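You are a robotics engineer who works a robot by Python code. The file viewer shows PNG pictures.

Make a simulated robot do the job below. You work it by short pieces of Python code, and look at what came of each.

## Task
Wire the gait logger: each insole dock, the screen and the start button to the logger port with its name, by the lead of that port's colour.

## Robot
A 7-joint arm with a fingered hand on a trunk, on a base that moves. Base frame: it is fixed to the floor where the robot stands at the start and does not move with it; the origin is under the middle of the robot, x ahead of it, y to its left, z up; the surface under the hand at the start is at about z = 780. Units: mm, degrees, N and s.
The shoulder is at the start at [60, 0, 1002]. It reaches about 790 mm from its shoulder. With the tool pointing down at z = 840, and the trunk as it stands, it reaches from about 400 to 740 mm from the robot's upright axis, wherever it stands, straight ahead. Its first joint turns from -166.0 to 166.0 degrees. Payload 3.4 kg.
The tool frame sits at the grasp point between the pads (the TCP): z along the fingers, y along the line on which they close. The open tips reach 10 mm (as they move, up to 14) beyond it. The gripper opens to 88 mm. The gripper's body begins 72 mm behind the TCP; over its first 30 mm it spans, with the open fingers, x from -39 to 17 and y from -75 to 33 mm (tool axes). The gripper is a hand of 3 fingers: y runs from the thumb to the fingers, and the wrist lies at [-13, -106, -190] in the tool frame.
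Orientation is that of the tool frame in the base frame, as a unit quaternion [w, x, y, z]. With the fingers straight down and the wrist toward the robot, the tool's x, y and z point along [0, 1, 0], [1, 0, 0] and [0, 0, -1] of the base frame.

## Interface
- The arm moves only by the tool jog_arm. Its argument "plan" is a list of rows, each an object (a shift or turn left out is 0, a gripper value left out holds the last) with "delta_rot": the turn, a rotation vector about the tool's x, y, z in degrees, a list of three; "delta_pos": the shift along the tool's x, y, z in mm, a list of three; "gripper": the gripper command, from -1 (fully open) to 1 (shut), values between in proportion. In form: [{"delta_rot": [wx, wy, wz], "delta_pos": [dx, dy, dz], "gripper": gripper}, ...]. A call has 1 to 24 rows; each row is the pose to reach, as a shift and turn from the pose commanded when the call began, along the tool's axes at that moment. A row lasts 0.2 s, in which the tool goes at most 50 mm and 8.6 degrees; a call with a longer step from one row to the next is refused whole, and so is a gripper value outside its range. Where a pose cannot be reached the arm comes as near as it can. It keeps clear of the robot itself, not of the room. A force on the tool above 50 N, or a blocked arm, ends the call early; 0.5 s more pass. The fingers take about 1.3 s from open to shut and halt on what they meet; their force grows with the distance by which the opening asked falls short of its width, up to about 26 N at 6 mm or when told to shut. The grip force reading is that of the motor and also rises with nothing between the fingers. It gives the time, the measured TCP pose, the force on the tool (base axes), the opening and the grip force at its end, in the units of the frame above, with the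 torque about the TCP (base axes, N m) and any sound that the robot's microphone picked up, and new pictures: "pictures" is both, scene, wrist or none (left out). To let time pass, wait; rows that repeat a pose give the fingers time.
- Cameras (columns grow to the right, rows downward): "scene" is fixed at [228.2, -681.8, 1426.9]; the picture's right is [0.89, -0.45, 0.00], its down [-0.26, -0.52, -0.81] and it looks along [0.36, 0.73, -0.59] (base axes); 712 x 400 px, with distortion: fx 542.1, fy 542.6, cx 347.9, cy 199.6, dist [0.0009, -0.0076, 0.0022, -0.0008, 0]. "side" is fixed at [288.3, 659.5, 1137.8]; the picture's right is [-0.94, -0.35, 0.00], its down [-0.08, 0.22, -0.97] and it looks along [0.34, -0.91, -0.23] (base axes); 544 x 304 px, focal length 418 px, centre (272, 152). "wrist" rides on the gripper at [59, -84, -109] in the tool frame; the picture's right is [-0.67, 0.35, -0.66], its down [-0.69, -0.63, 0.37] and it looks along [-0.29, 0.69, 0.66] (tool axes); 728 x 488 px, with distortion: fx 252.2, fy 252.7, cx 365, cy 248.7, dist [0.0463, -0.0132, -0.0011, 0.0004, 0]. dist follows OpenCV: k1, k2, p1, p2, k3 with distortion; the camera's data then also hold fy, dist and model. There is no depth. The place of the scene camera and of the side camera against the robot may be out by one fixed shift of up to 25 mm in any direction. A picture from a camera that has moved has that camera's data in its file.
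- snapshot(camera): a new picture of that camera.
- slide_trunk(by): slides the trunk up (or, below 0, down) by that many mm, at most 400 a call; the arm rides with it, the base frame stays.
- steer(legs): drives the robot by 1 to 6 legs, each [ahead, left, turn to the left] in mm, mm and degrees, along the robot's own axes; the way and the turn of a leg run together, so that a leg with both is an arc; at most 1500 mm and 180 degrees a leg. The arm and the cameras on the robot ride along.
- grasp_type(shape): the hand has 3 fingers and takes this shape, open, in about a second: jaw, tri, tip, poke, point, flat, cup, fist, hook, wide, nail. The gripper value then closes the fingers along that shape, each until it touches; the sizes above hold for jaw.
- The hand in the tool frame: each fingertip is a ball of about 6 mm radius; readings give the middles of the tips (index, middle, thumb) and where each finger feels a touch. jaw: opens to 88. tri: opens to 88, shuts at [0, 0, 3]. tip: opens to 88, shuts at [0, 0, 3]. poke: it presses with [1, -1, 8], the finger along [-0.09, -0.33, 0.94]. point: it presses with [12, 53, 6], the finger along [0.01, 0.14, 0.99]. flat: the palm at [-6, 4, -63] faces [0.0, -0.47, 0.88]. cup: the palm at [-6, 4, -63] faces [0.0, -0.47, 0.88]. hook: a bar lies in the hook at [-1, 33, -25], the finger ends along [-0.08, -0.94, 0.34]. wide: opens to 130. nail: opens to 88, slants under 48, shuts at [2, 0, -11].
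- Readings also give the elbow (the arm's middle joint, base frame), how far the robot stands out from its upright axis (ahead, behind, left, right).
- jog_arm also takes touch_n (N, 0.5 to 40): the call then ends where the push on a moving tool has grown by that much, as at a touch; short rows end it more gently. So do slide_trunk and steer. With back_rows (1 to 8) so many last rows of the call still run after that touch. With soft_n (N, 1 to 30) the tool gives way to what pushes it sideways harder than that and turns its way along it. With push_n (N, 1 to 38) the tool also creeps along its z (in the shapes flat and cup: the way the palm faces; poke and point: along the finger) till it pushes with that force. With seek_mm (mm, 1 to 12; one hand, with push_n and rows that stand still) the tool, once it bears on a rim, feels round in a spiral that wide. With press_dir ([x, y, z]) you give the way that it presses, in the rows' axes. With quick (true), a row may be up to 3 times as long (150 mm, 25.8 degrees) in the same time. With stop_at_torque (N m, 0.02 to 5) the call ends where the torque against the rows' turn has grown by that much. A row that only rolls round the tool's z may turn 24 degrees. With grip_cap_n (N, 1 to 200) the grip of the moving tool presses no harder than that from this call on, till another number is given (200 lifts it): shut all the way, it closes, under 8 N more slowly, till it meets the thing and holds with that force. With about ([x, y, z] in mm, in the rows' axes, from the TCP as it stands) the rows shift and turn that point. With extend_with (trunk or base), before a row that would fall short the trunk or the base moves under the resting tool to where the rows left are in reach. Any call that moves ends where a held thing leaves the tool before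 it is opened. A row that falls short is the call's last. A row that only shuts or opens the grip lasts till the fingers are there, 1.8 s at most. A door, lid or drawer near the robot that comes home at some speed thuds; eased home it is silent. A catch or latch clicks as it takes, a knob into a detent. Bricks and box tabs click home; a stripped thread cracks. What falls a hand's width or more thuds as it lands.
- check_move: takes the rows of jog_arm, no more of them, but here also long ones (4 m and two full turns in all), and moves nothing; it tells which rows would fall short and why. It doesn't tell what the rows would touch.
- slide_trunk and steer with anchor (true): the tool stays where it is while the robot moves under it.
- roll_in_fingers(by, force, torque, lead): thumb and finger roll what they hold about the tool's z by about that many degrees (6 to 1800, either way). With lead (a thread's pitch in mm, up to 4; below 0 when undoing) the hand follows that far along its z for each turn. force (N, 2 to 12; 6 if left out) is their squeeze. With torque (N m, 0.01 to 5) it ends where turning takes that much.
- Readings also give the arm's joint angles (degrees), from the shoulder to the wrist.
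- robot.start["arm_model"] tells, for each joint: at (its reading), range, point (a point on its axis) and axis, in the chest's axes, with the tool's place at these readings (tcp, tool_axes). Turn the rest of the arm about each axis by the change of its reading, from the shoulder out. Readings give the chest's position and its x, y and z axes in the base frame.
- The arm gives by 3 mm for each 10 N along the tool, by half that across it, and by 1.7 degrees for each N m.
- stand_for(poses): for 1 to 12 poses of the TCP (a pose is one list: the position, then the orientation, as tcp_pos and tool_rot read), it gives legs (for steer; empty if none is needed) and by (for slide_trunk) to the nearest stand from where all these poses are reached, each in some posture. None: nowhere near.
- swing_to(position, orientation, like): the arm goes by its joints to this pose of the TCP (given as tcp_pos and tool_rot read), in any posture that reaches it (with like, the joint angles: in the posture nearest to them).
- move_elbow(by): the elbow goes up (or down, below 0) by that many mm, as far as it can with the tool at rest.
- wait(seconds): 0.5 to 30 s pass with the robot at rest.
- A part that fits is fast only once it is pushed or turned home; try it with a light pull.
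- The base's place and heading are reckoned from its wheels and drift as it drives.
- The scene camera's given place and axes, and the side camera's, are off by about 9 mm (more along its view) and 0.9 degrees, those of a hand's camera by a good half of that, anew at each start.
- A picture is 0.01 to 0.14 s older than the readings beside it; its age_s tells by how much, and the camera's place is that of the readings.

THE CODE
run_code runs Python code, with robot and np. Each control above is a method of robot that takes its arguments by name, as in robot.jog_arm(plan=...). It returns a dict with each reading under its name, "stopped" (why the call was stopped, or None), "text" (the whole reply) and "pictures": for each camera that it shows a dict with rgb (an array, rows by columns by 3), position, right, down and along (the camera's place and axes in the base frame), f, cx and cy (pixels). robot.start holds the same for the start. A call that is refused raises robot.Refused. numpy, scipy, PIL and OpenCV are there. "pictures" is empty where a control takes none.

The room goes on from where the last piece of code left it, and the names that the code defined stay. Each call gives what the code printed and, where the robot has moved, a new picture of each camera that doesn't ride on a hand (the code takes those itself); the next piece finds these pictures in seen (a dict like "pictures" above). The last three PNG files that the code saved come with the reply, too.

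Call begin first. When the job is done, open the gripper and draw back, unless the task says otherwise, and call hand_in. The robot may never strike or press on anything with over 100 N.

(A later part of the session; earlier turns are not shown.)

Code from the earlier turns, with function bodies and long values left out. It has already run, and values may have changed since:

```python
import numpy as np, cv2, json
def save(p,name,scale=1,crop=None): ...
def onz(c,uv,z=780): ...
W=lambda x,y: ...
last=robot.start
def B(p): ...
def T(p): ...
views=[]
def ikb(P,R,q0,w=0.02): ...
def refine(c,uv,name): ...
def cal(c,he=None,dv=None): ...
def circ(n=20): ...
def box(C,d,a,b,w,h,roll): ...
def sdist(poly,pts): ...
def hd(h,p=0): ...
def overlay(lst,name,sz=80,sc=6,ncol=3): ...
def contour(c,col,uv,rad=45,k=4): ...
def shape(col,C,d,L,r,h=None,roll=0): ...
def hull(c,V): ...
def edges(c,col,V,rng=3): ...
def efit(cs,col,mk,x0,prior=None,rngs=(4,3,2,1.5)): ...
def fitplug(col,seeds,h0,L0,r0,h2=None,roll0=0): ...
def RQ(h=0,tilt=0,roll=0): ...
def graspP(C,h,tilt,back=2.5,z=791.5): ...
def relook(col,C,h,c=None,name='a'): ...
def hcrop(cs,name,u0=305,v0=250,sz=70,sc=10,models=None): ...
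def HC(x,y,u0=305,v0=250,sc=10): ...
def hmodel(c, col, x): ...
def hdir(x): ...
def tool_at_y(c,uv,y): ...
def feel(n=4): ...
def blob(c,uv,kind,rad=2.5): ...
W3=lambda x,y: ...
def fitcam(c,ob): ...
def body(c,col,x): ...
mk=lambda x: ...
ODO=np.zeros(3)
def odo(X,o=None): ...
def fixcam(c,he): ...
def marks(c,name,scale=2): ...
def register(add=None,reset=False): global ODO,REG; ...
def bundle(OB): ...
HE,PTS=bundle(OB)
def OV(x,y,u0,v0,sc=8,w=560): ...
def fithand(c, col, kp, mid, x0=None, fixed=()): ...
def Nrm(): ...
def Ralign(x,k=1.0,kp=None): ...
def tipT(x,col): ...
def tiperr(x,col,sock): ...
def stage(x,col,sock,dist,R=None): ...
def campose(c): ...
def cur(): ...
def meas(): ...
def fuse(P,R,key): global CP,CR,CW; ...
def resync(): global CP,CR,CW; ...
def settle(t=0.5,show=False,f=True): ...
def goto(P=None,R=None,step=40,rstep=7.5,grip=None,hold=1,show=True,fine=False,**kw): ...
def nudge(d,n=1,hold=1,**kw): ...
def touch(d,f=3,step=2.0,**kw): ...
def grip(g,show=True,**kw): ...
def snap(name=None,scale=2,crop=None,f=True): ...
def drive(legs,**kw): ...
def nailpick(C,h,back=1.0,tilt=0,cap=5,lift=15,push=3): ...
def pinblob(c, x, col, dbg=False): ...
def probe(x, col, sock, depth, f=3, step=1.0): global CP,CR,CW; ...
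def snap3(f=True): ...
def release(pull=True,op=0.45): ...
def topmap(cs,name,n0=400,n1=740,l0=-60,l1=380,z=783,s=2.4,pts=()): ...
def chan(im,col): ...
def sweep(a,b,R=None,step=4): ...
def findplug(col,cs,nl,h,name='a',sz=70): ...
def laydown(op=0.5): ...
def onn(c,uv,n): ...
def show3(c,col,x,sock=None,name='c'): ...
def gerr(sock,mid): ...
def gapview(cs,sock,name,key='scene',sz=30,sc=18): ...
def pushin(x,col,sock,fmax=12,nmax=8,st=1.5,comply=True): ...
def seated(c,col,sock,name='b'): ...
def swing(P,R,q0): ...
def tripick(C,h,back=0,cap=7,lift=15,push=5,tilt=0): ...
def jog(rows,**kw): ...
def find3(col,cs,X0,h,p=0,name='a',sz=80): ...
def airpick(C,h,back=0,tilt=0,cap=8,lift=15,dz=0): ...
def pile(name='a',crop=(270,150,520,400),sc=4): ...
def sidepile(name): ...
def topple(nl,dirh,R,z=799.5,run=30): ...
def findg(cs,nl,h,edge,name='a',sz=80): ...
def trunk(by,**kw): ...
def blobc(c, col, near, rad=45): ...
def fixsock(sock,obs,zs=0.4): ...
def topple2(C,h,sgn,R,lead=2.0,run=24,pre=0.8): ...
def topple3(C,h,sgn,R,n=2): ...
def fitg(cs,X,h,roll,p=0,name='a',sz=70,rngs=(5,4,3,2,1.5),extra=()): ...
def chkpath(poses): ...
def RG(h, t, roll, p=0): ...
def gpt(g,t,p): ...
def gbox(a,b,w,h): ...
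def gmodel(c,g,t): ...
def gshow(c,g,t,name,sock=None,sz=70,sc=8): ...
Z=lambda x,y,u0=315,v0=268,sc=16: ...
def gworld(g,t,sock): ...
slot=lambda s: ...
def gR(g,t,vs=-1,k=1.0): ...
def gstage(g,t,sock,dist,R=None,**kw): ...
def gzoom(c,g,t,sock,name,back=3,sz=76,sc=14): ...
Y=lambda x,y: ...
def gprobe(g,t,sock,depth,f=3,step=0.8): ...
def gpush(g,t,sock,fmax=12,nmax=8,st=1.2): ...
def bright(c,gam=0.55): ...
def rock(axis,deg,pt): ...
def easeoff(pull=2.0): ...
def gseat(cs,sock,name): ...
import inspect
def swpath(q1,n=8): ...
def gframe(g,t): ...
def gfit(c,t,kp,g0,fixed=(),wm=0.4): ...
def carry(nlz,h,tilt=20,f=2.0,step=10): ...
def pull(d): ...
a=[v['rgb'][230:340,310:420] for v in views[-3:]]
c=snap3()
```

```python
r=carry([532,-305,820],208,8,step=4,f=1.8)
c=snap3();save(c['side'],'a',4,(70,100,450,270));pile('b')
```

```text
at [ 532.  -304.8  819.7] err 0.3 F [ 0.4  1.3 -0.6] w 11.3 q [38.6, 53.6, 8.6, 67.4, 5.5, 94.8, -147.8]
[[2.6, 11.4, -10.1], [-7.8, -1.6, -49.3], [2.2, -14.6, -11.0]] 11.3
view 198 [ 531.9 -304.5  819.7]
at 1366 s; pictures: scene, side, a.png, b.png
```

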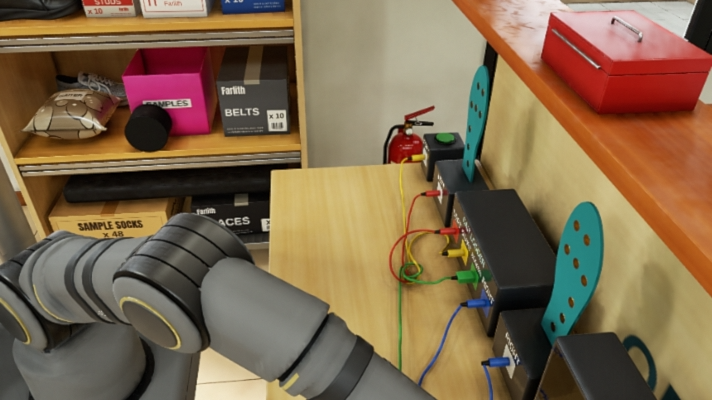

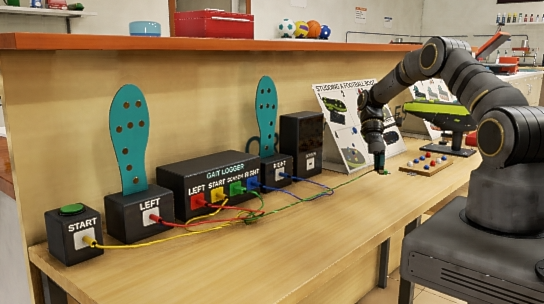

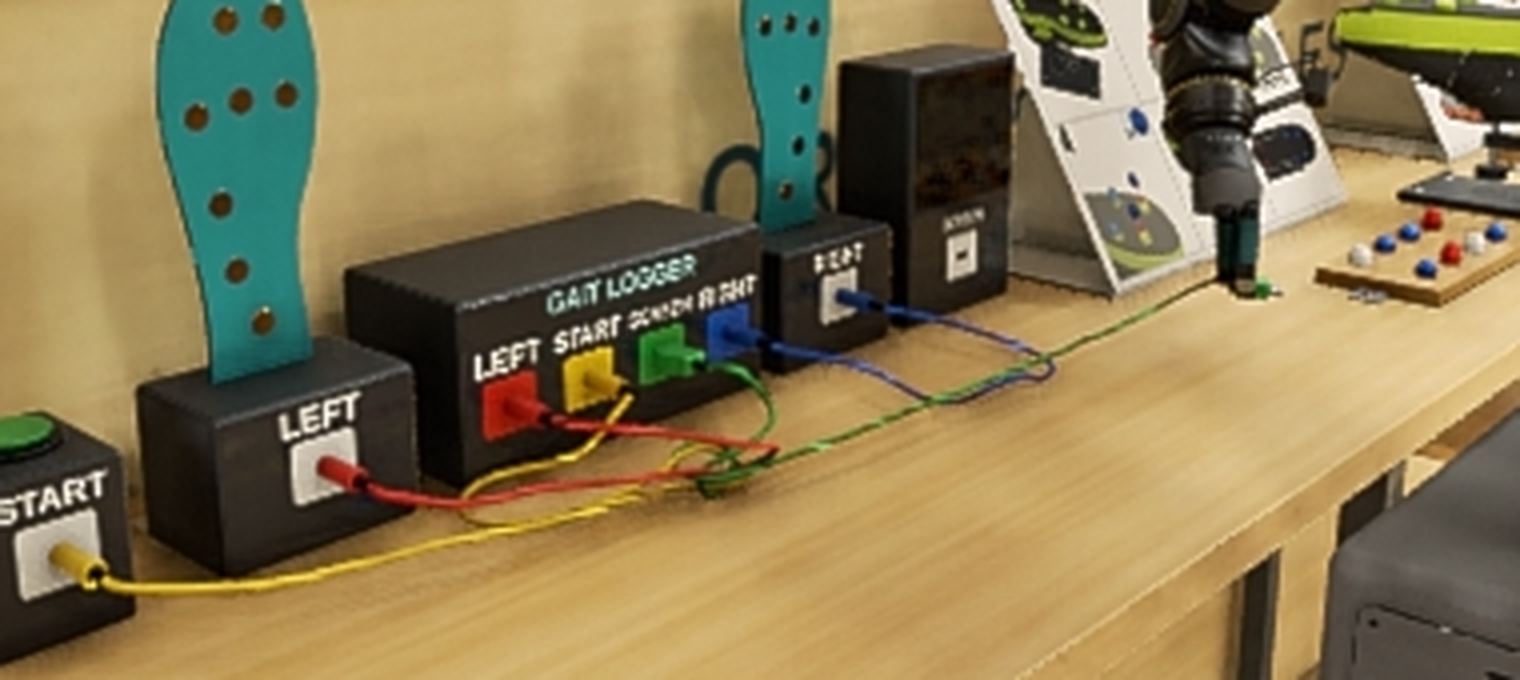

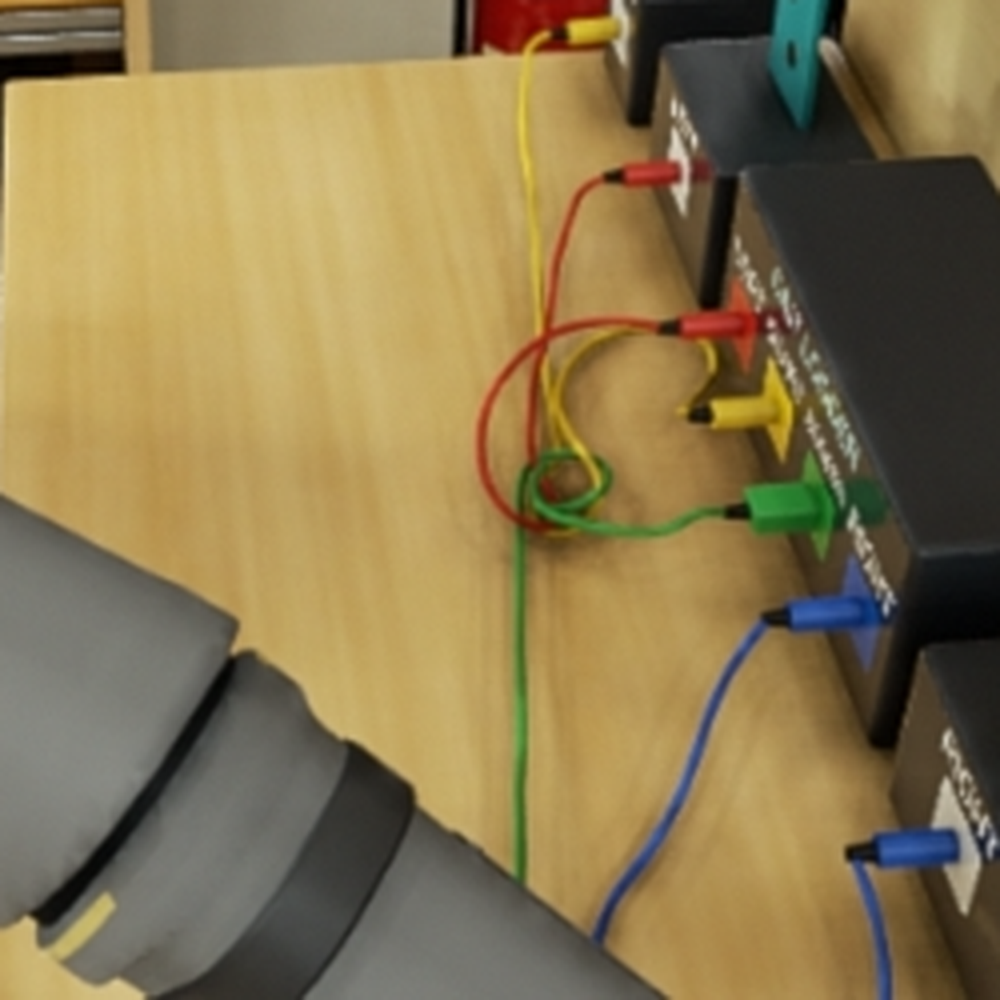

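```python
r=carry([570,-215,850],200,10,step=8,f=2)
path=[(B([575,-205,870]),RQ(h,tl)) for h,tl in ((180,10),(150,10),(120,10),(90,10),(60,12),(30,16),(0,20))]
print(chkpath(path))
q=np.array(last['joint angles'])
for P,R in path:
    q,e=ikb(P,R,q,w=0.05);print(q,round(e,2))
c=snap3();save(c['side'],'a',5,(200,120,420,240))
```

```text
at [ 570.2 -214.8  850.1] err 0.3 F [0.1 0.3 0.2] w 11.3 q [31.0, 48.5, 11.9, 71.1, 12.6, 92.5, -130.2]
[[2.6, 11.4, -10.1], [-7.8, -1.6, -49.3], [3.6, -14.9, -11.6]] 11.3
every row is in reach
fingertips at the last pose, as now bent (base frame): [[460.0, -407.0, 881.0], [442.0, -386.0, 914.0], [469.0, -382.0, 882.0]]
[  33.7   41.7   10.7   78.8   22.6   84.9 -117.7] 0.0
[  37.    31.7    7.8   94.9   36.    67.7 -104.7] 0.0
[ 37.5  20.8   6.  111.7  49.3  48.2 -92.8] 0.0
[ 34.8  11.    6.5 125.7  61.9  26.2 -78.1] 0.0
[ 16.4   5.2  -3.9 133.5  54.1   4.6 -38.7] 0.01
[ 12.8   5.1   3.  134.7 102.3 -19.5 -53.6] 0.0
[  6.2  11.    6.  128.3 114.  -42.4 -31.7] 0.0
view 199 [ 569.9 -214.7  849.7]
at 1372 s; pictures: scene, side, a.png
```

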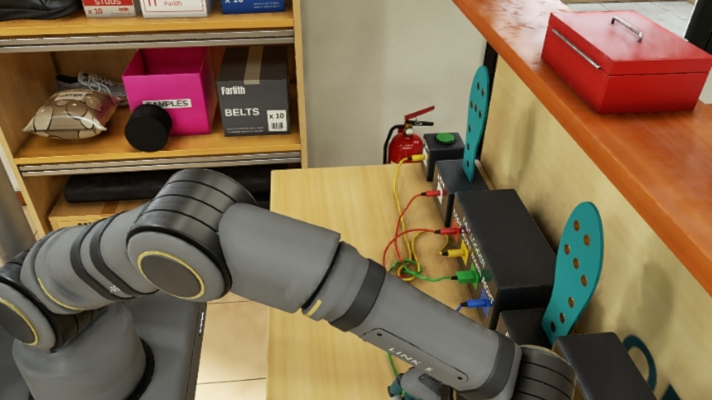

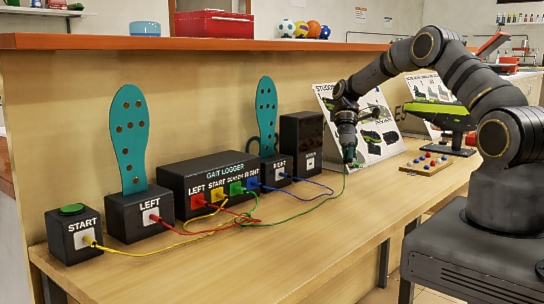

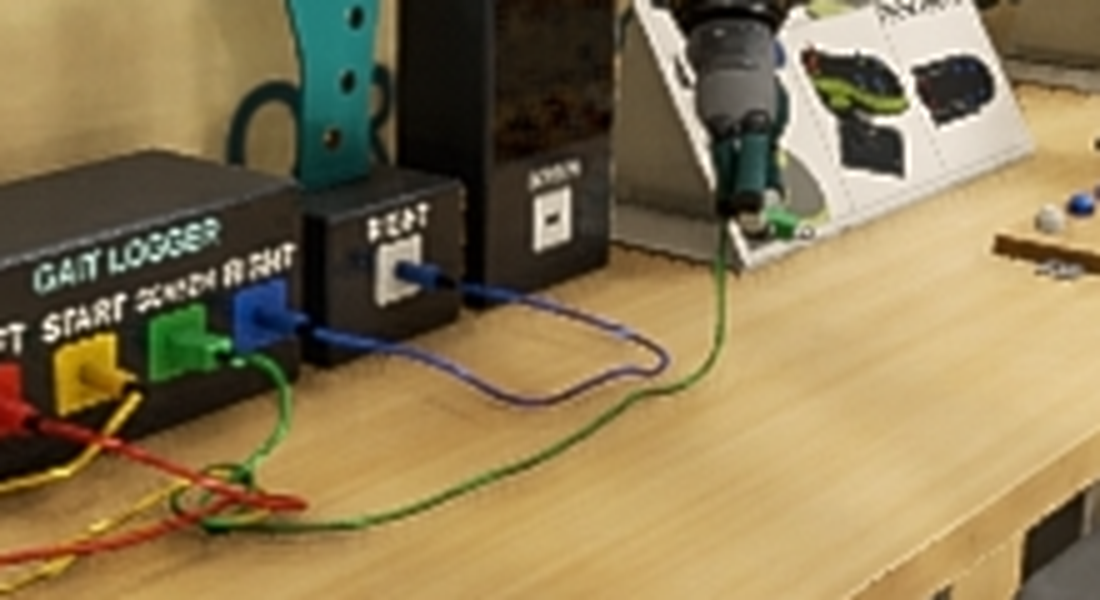

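```python
for hh,tl in ((150,10),(90,10)):
    r=carry([580,-205,865],hh,tl,step=8,f=2)
    if r['stopped']: break
c=snap3();save(c['side'],'a',5,(200,120,420,240));save(c,'b',2)
```

```text
at [ 580.5 -205.4  864.9] err 0.7 F [-0.1  0.1 -0.5] w 11.3 q [37.6, 33.6, 9.2, 92.8, 35.0, 67.5, -103.6]
[[2.6, 11.4, -10.1], [-7.8, -1.6, -49.3], [3.6, -14.9, -11.6]] 11.3
at [ 580.1 -205.   865.8] err 0.8 F [ 0.  -0.2  0. ] w 11.2 q [36.1, 12.4, 8.3, 124.5, 61.5, 25.4, -77.9]
[[2.6, 11.4, -10.1], [-7.8, -1.6, -49.3], [3.6, -14.9, -11.6]] 11.2
view 200 [ 579.8 -205.2  866. ]
at 1380 s; pictures: scene, side, a.png, b.png
```

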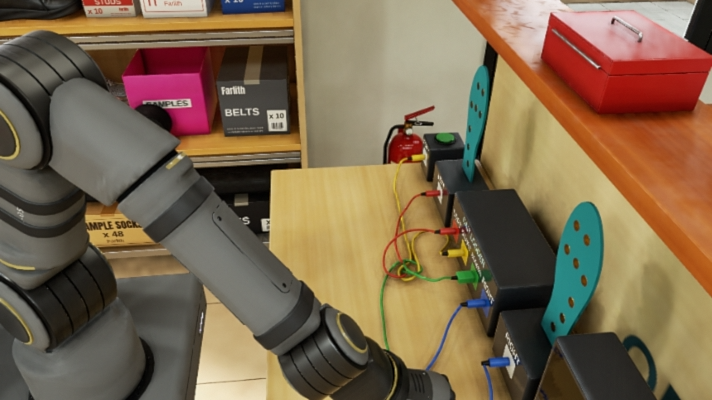

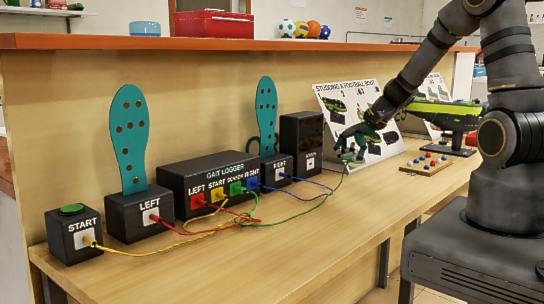

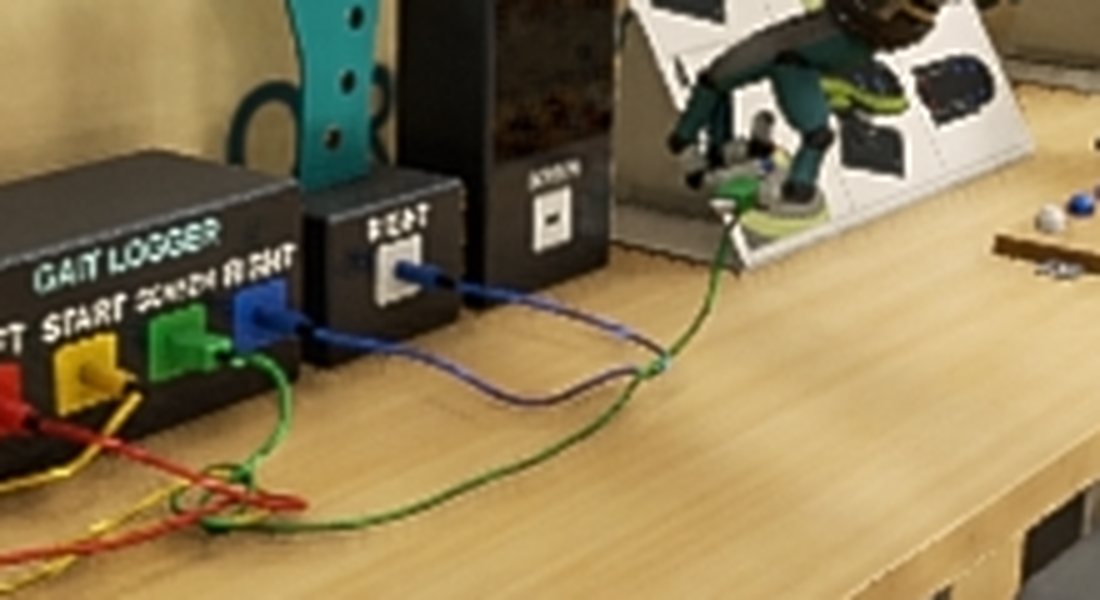

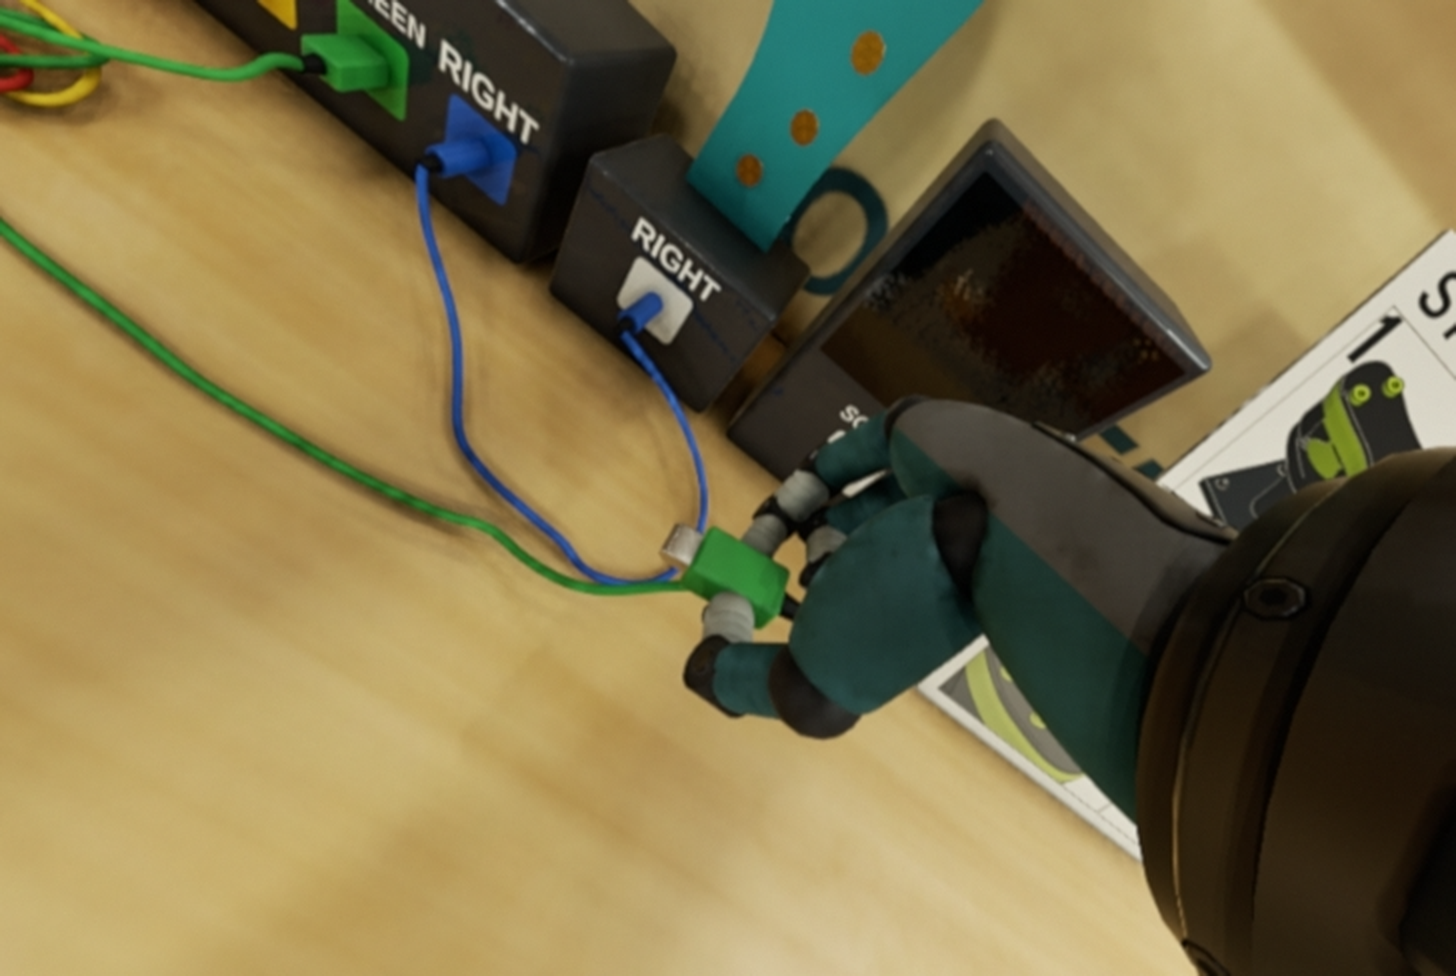

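```python
v200=c
r=carry([590,-215,865],40,18,step=8,f=2)
c=snap3();marks(v200,'a');marks(c,'b')
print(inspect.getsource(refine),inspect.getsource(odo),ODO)
```

```text
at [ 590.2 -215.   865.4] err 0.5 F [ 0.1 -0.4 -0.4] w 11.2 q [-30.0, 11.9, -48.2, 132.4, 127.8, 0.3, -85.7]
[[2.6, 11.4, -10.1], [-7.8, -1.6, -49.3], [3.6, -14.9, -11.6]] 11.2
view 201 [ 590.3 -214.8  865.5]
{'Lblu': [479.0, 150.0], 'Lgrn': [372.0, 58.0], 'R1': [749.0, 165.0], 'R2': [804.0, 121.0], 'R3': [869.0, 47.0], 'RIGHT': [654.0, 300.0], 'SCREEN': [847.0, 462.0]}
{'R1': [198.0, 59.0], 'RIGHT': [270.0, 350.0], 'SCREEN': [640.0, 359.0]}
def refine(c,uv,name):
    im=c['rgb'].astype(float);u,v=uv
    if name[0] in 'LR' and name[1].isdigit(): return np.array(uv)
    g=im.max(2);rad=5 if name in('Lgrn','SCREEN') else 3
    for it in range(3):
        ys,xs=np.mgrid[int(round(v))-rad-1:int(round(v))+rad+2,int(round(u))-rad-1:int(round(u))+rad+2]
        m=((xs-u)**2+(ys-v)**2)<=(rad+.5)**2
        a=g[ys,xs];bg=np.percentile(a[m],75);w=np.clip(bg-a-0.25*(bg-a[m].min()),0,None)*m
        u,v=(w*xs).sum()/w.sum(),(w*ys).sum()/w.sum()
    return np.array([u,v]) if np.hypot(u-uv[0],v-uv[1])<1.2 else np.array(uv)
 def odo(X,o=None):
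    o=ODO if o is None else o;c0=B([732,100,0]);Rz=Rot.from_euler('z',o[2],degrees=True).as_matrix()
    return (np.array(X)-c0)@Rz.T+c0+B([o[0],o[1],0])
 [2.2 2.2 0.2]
at 1384 s; pictures: scene, side, a.png, b.png
```

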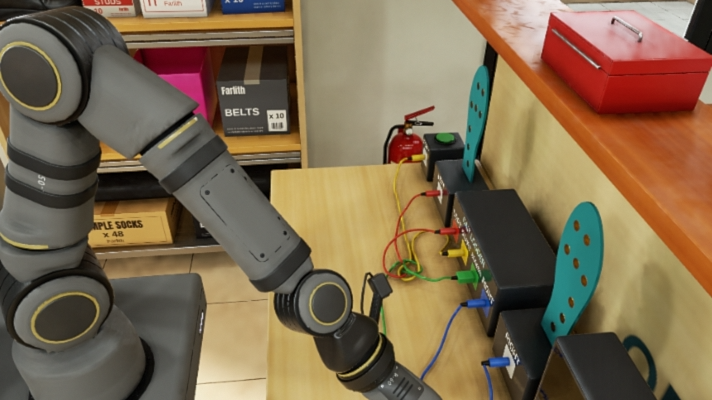

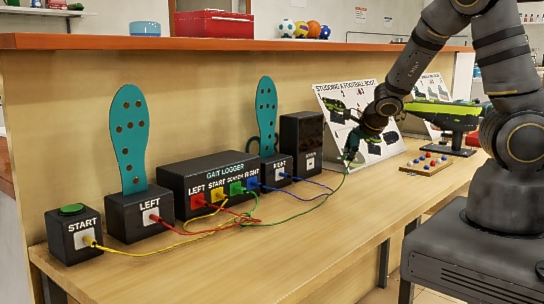

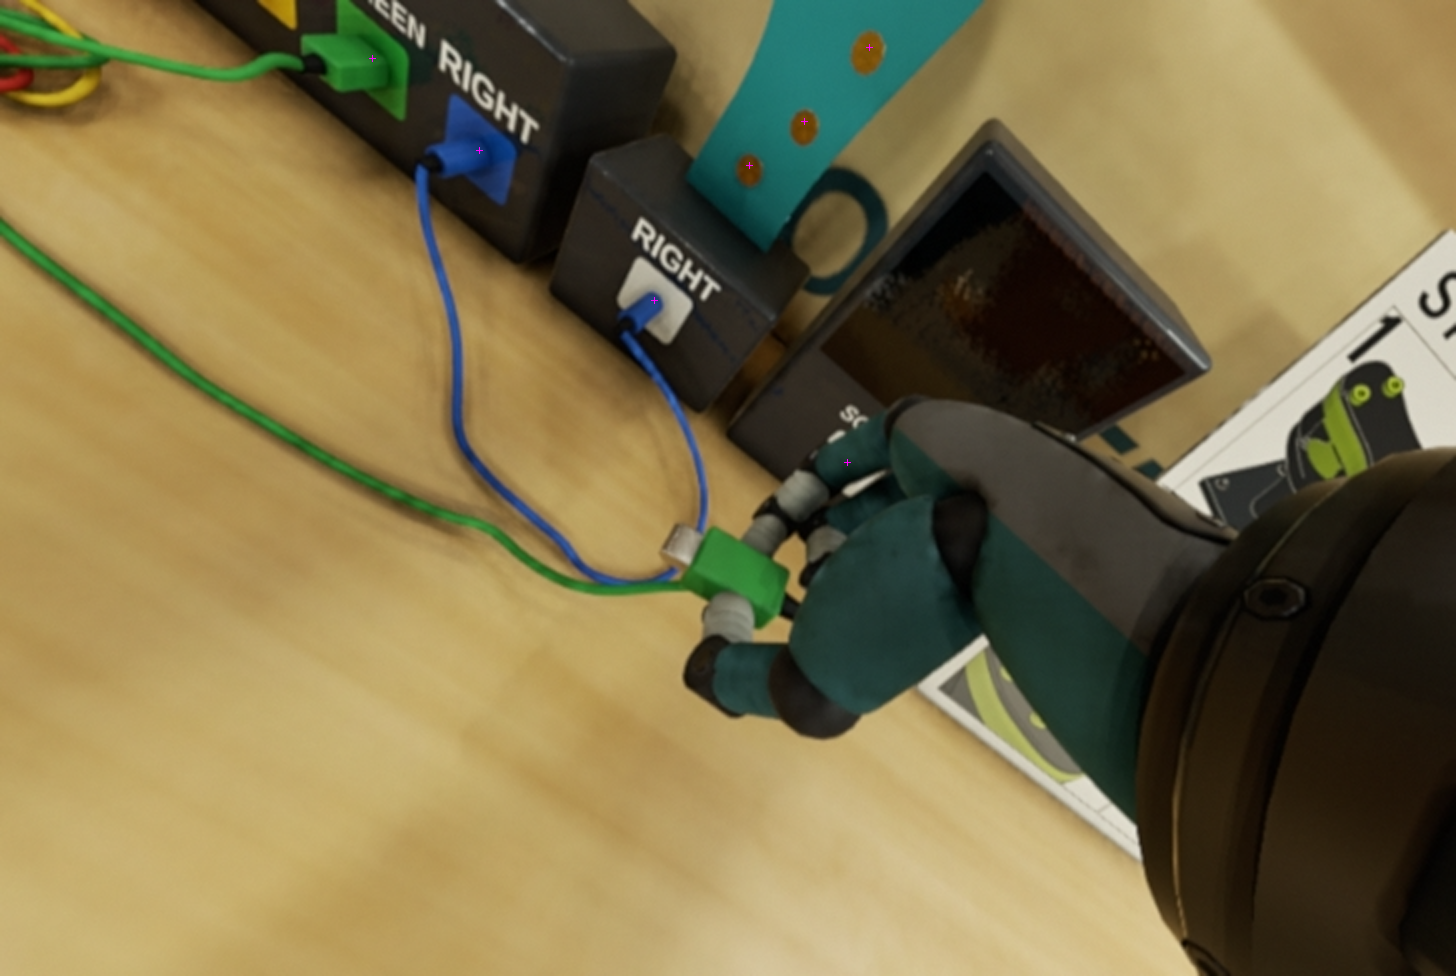

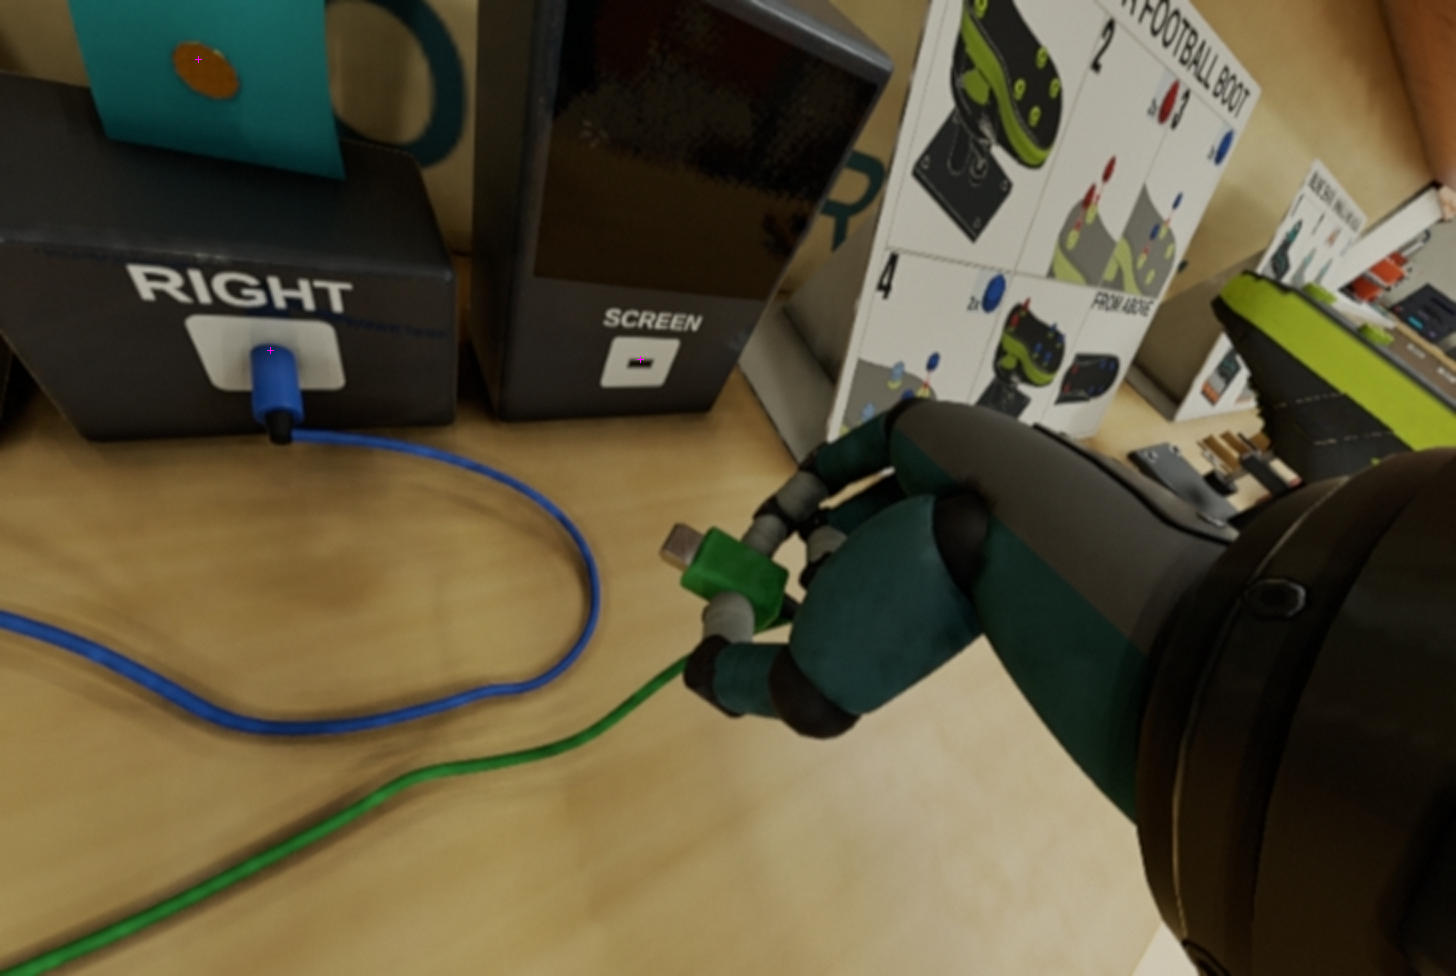

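```python
register((200,{'R1':(749,170),'R2':(804,127),'R3':(867,52)}),reset=True)
register((201,{'R1':(205,70),'SCREEN':(640,363)}))
print(T(PTS['SCREEN']))
print(chkpath([(B([600,-230,850]),RQ(20,20)),(B([615,-250,835]),RQ(0,20)),(B([718,-252,817]),RQ(0,20))]))
r=carry([600,-230,850],20,20,step=8)
if not r['stopped']: r=carry([615,-250,835],0,20,step=8)
c=snap3();marks(c,'a');save(c['side'],'b',6,(240,90,400,220))
```

```text
ODO [-3.33, 0.43, -0.15] res [-0.6, 0.2, -0.2, -0.4, 1.2, -0.2]
ODO [-5.18, 0.27, 0.91] res [-0.5, -0.8, -0.2, -1.3, 1.0, -1.0, 0.1, -0.7, 2.6, 0.0]
[ 731.  -254.7  825. ]
every row is in reach
fingertips at the last pose, as now bent (base frame): [[577.0, -501.0, 827.0], [559.0, -481.0, 860.0], [586.0, -477.0, 828.0]]
at [ 599.9 -230.1  849.9] err 0.2 F [0.2 0.2 0.2] w 11.2 q [-44.5, 26.4, -59.7, 128.7, 139.9, -4.9, -69.3]
[[2.6, 11.4, -10.1], [-7.8, -1.6, -49.3], [3.6, -14.9, -11.6]] 11.2
at [ 614.8 -250.4  834.8] err 0.5 F [-0.1  0.1  0.1] w 11.2 q [-33.8, 33.2, -46.8, 118.1, 142.8, -20.6, -53.5]
[[2.6, 11.4, -10.1], [-7.8, -1.6, -49.3], [3.6, -14.9, -11.6]] 11.2
view 202 [ 614.7 -250.5  834.5]
{'SCREEN': [403.0, 404.0]}
at 1389 s; pictures: scene, side, a.png, b.png
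```

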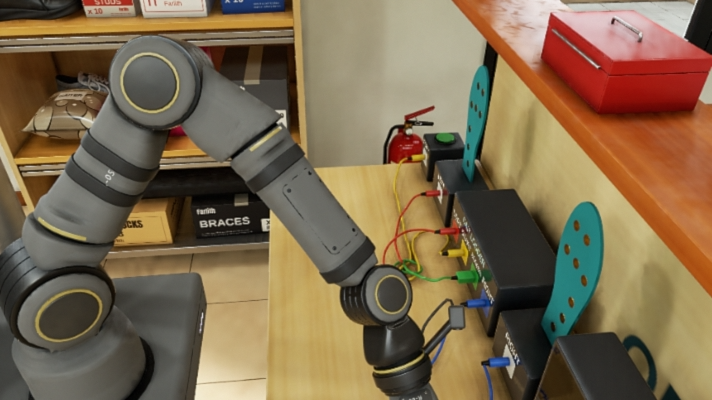

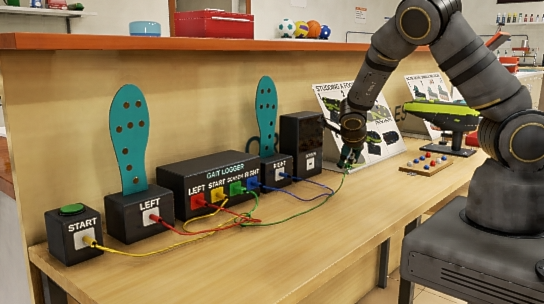

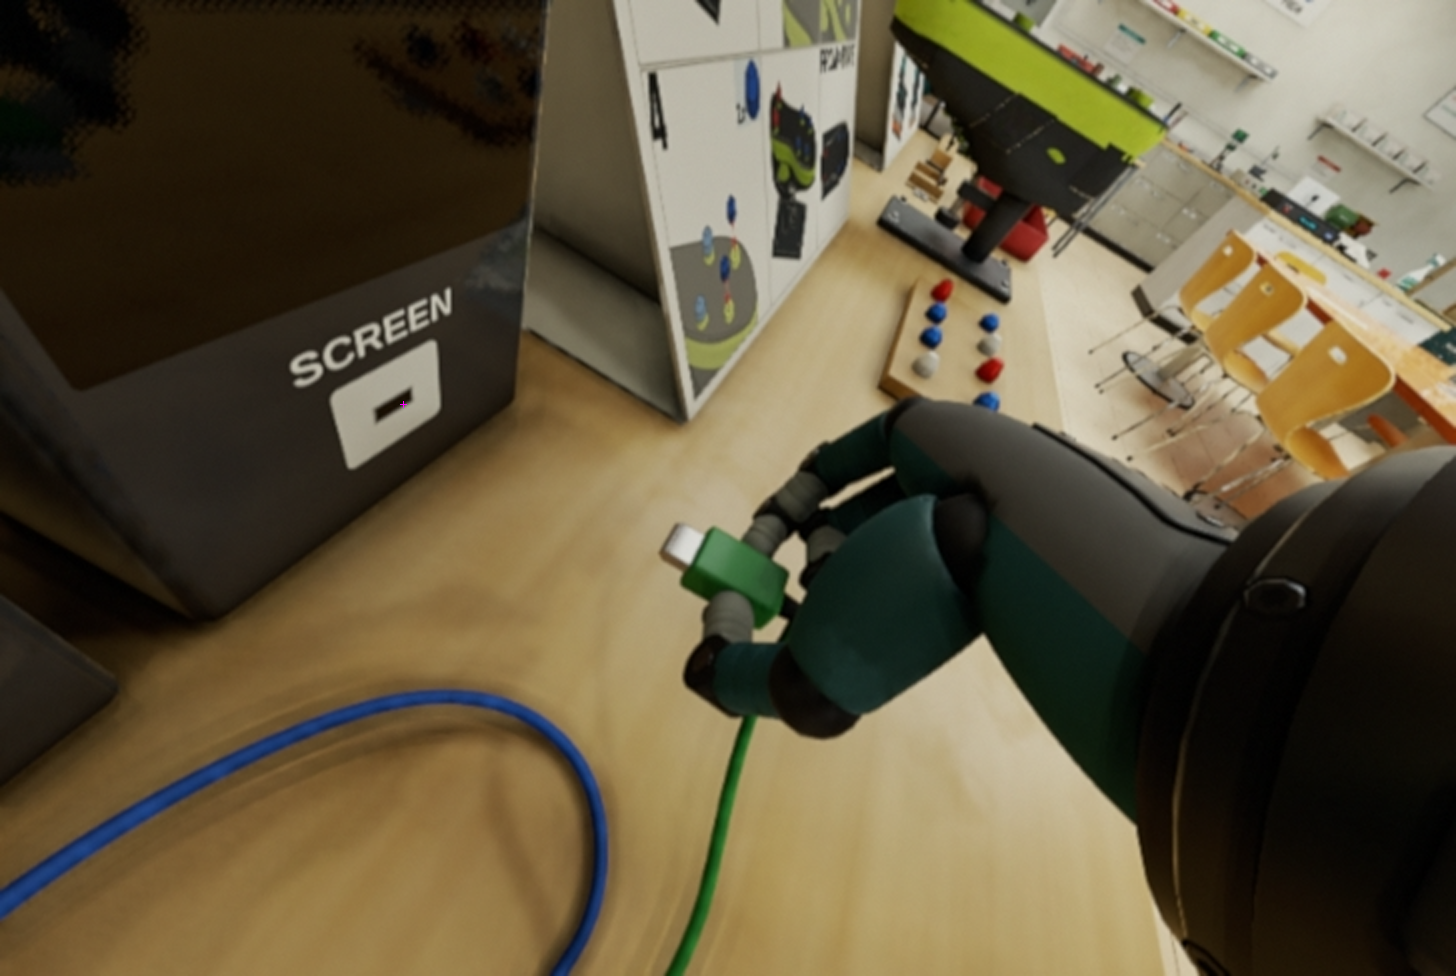

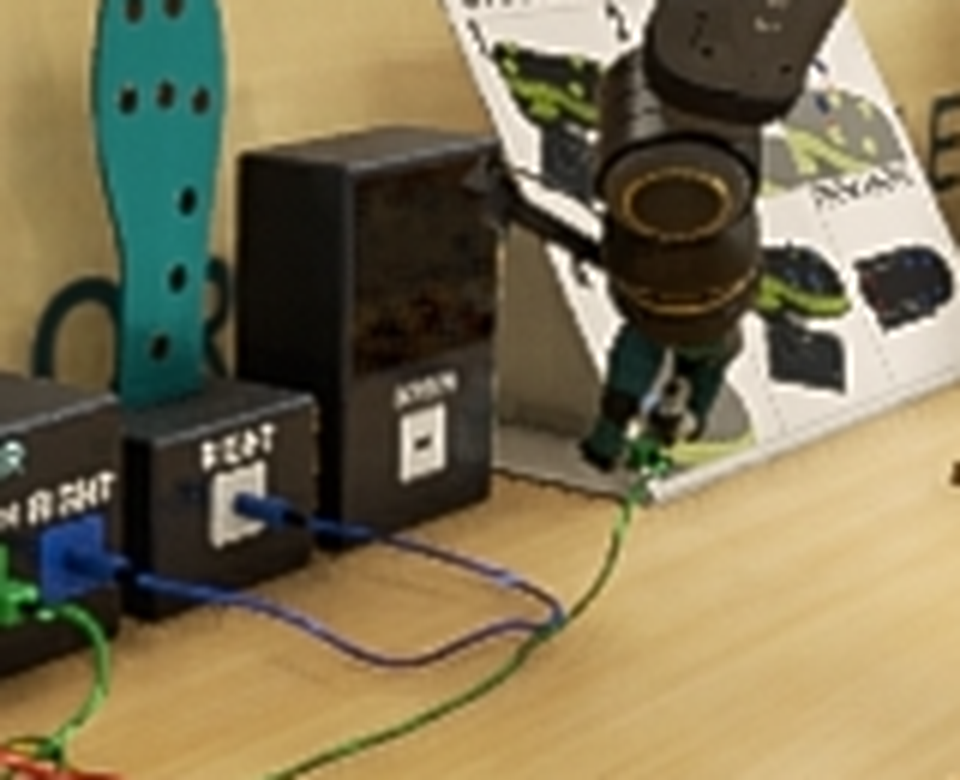

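```python
def zz(c,u0,v0,w,h,sc,gain=1.0):
    im=c['rgb'][v0:v0+h,u0:u0+w].astype(float)*gain
    return cv2.resize(np.clip(im,0,255).astype(np.uint8),None,fx=sc,fy=sc,interpolation=cv2.INTER_CUBIC)
save(np.hstack([zz(views[201],290,150,60,60,12),zz(views[202],160,170,60,60,12)]),'a')
save(zz(views[202],320,250,90,80,12,1.5),'b')
for i,cs in ((201,[(503,421),(710,412)]),(202,[(218,618),(514,402)])):
    X=[T(onz(cal(views[i]),W(*u),780.5)) for u in cs];print(X,np.degrees(np.arctan2(X[1][0]-X[0][0],X[0][1]-X[1][1])))
```

```text
[array([ 735.7, -190.6,  780.5]), array([ 734.4, -316.8,  780.5])] -0.5659272445796351
[array([ 736.2, -191.3,  780.5]), array([ 734. , -317.1,  780.5])] -0.9847343421981525
at 1389 s; pictures: a.png, b.png
```

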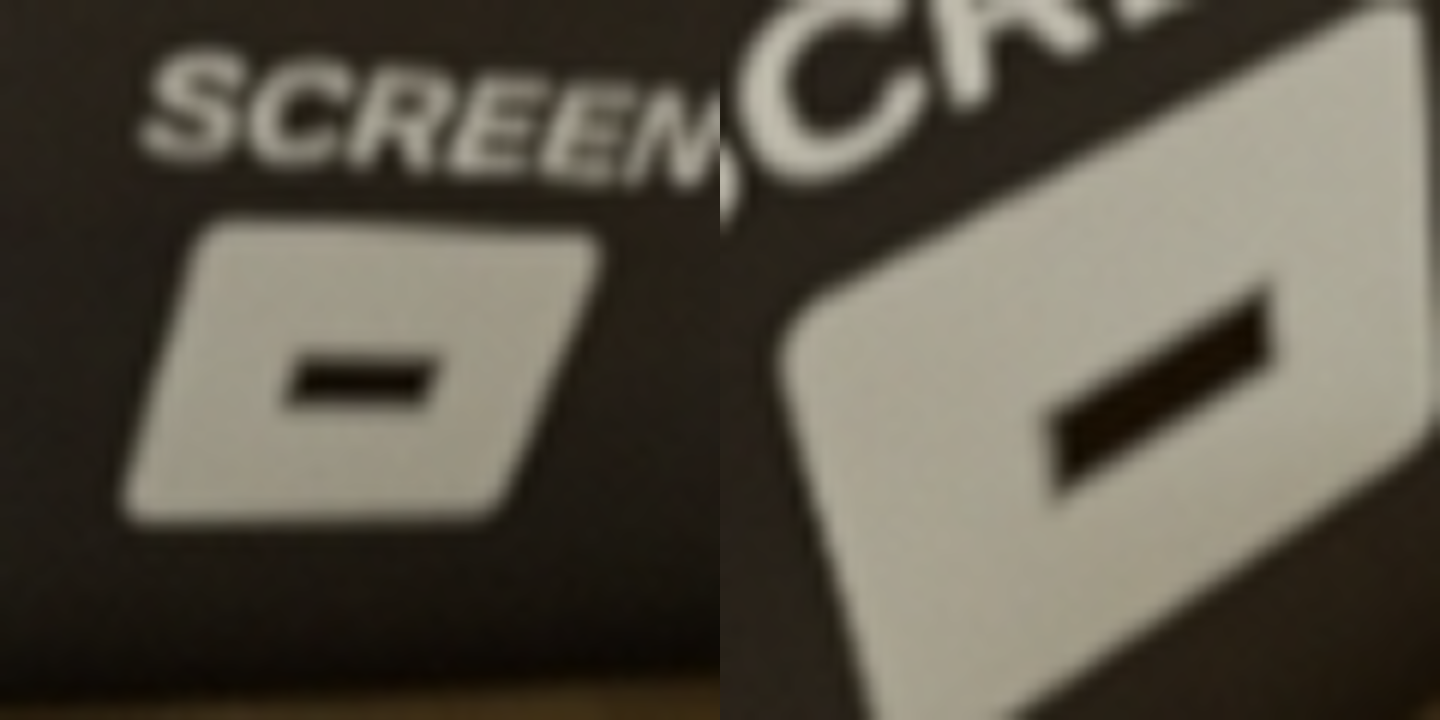

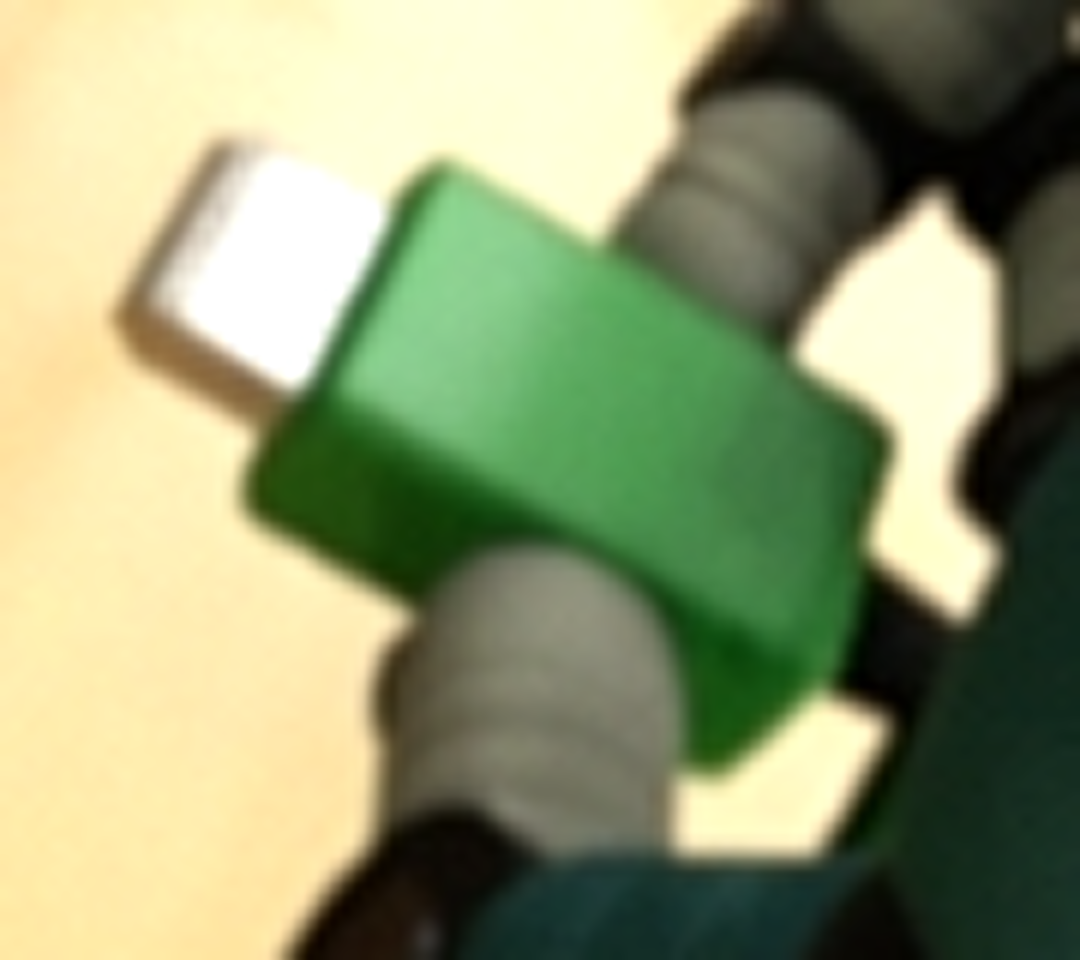

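```python
def Nrm(): return hd(-0.7)
SOBS=[(201,np.array([319.6,181.4])),(202,np.array([196.1,201.9]))]
PTS['SCREEN']=B([734,-253,825]);fixsock('SCREEN',SOBS,zs=1.0)
r=carry([625,-253,805],0,20,step=8)
grip(1,grip_cap_n=19);robot_r=settle()
c=snap3();print(last['fingertips'],last.get('touch'),last['finger_force'])
save(zz(c,320,250,90,80,12,1.2),'b');marks(c,'a')
```

```text
SCREEN [ 734. -253.  825.] -> [ 733.  -253.1  824.2] [ 0.4 -0.9  0.   0.5]
at [ 625.  -253.2  804.9] err 0.3 F [0.  0.1 0. ] w 11.2 q [-29.4, 38.8, -42.5, 115.1, 140.6, -18.1, -48.8]
[[2.6, 11.4, -10.1], [-7.8, -1.6, -49.3], [3.6, -14.9, -11.6]] 11.2
grip 12.3 8.8 None
view 203 [ 624.9 -253.3  804.9]
[[2.5, 11.4, -11.2], [-7.7, -2.1, -49.4], [3.1, -15.5, -11.1]] [[0.5, 7.3, -8.7], None, [2.4, -11.6, -10.6]] 7.9
{'SCREEN': [408.0, 351.0]}
at 1393 s; pictures: scene, side, b.png, a.png
```

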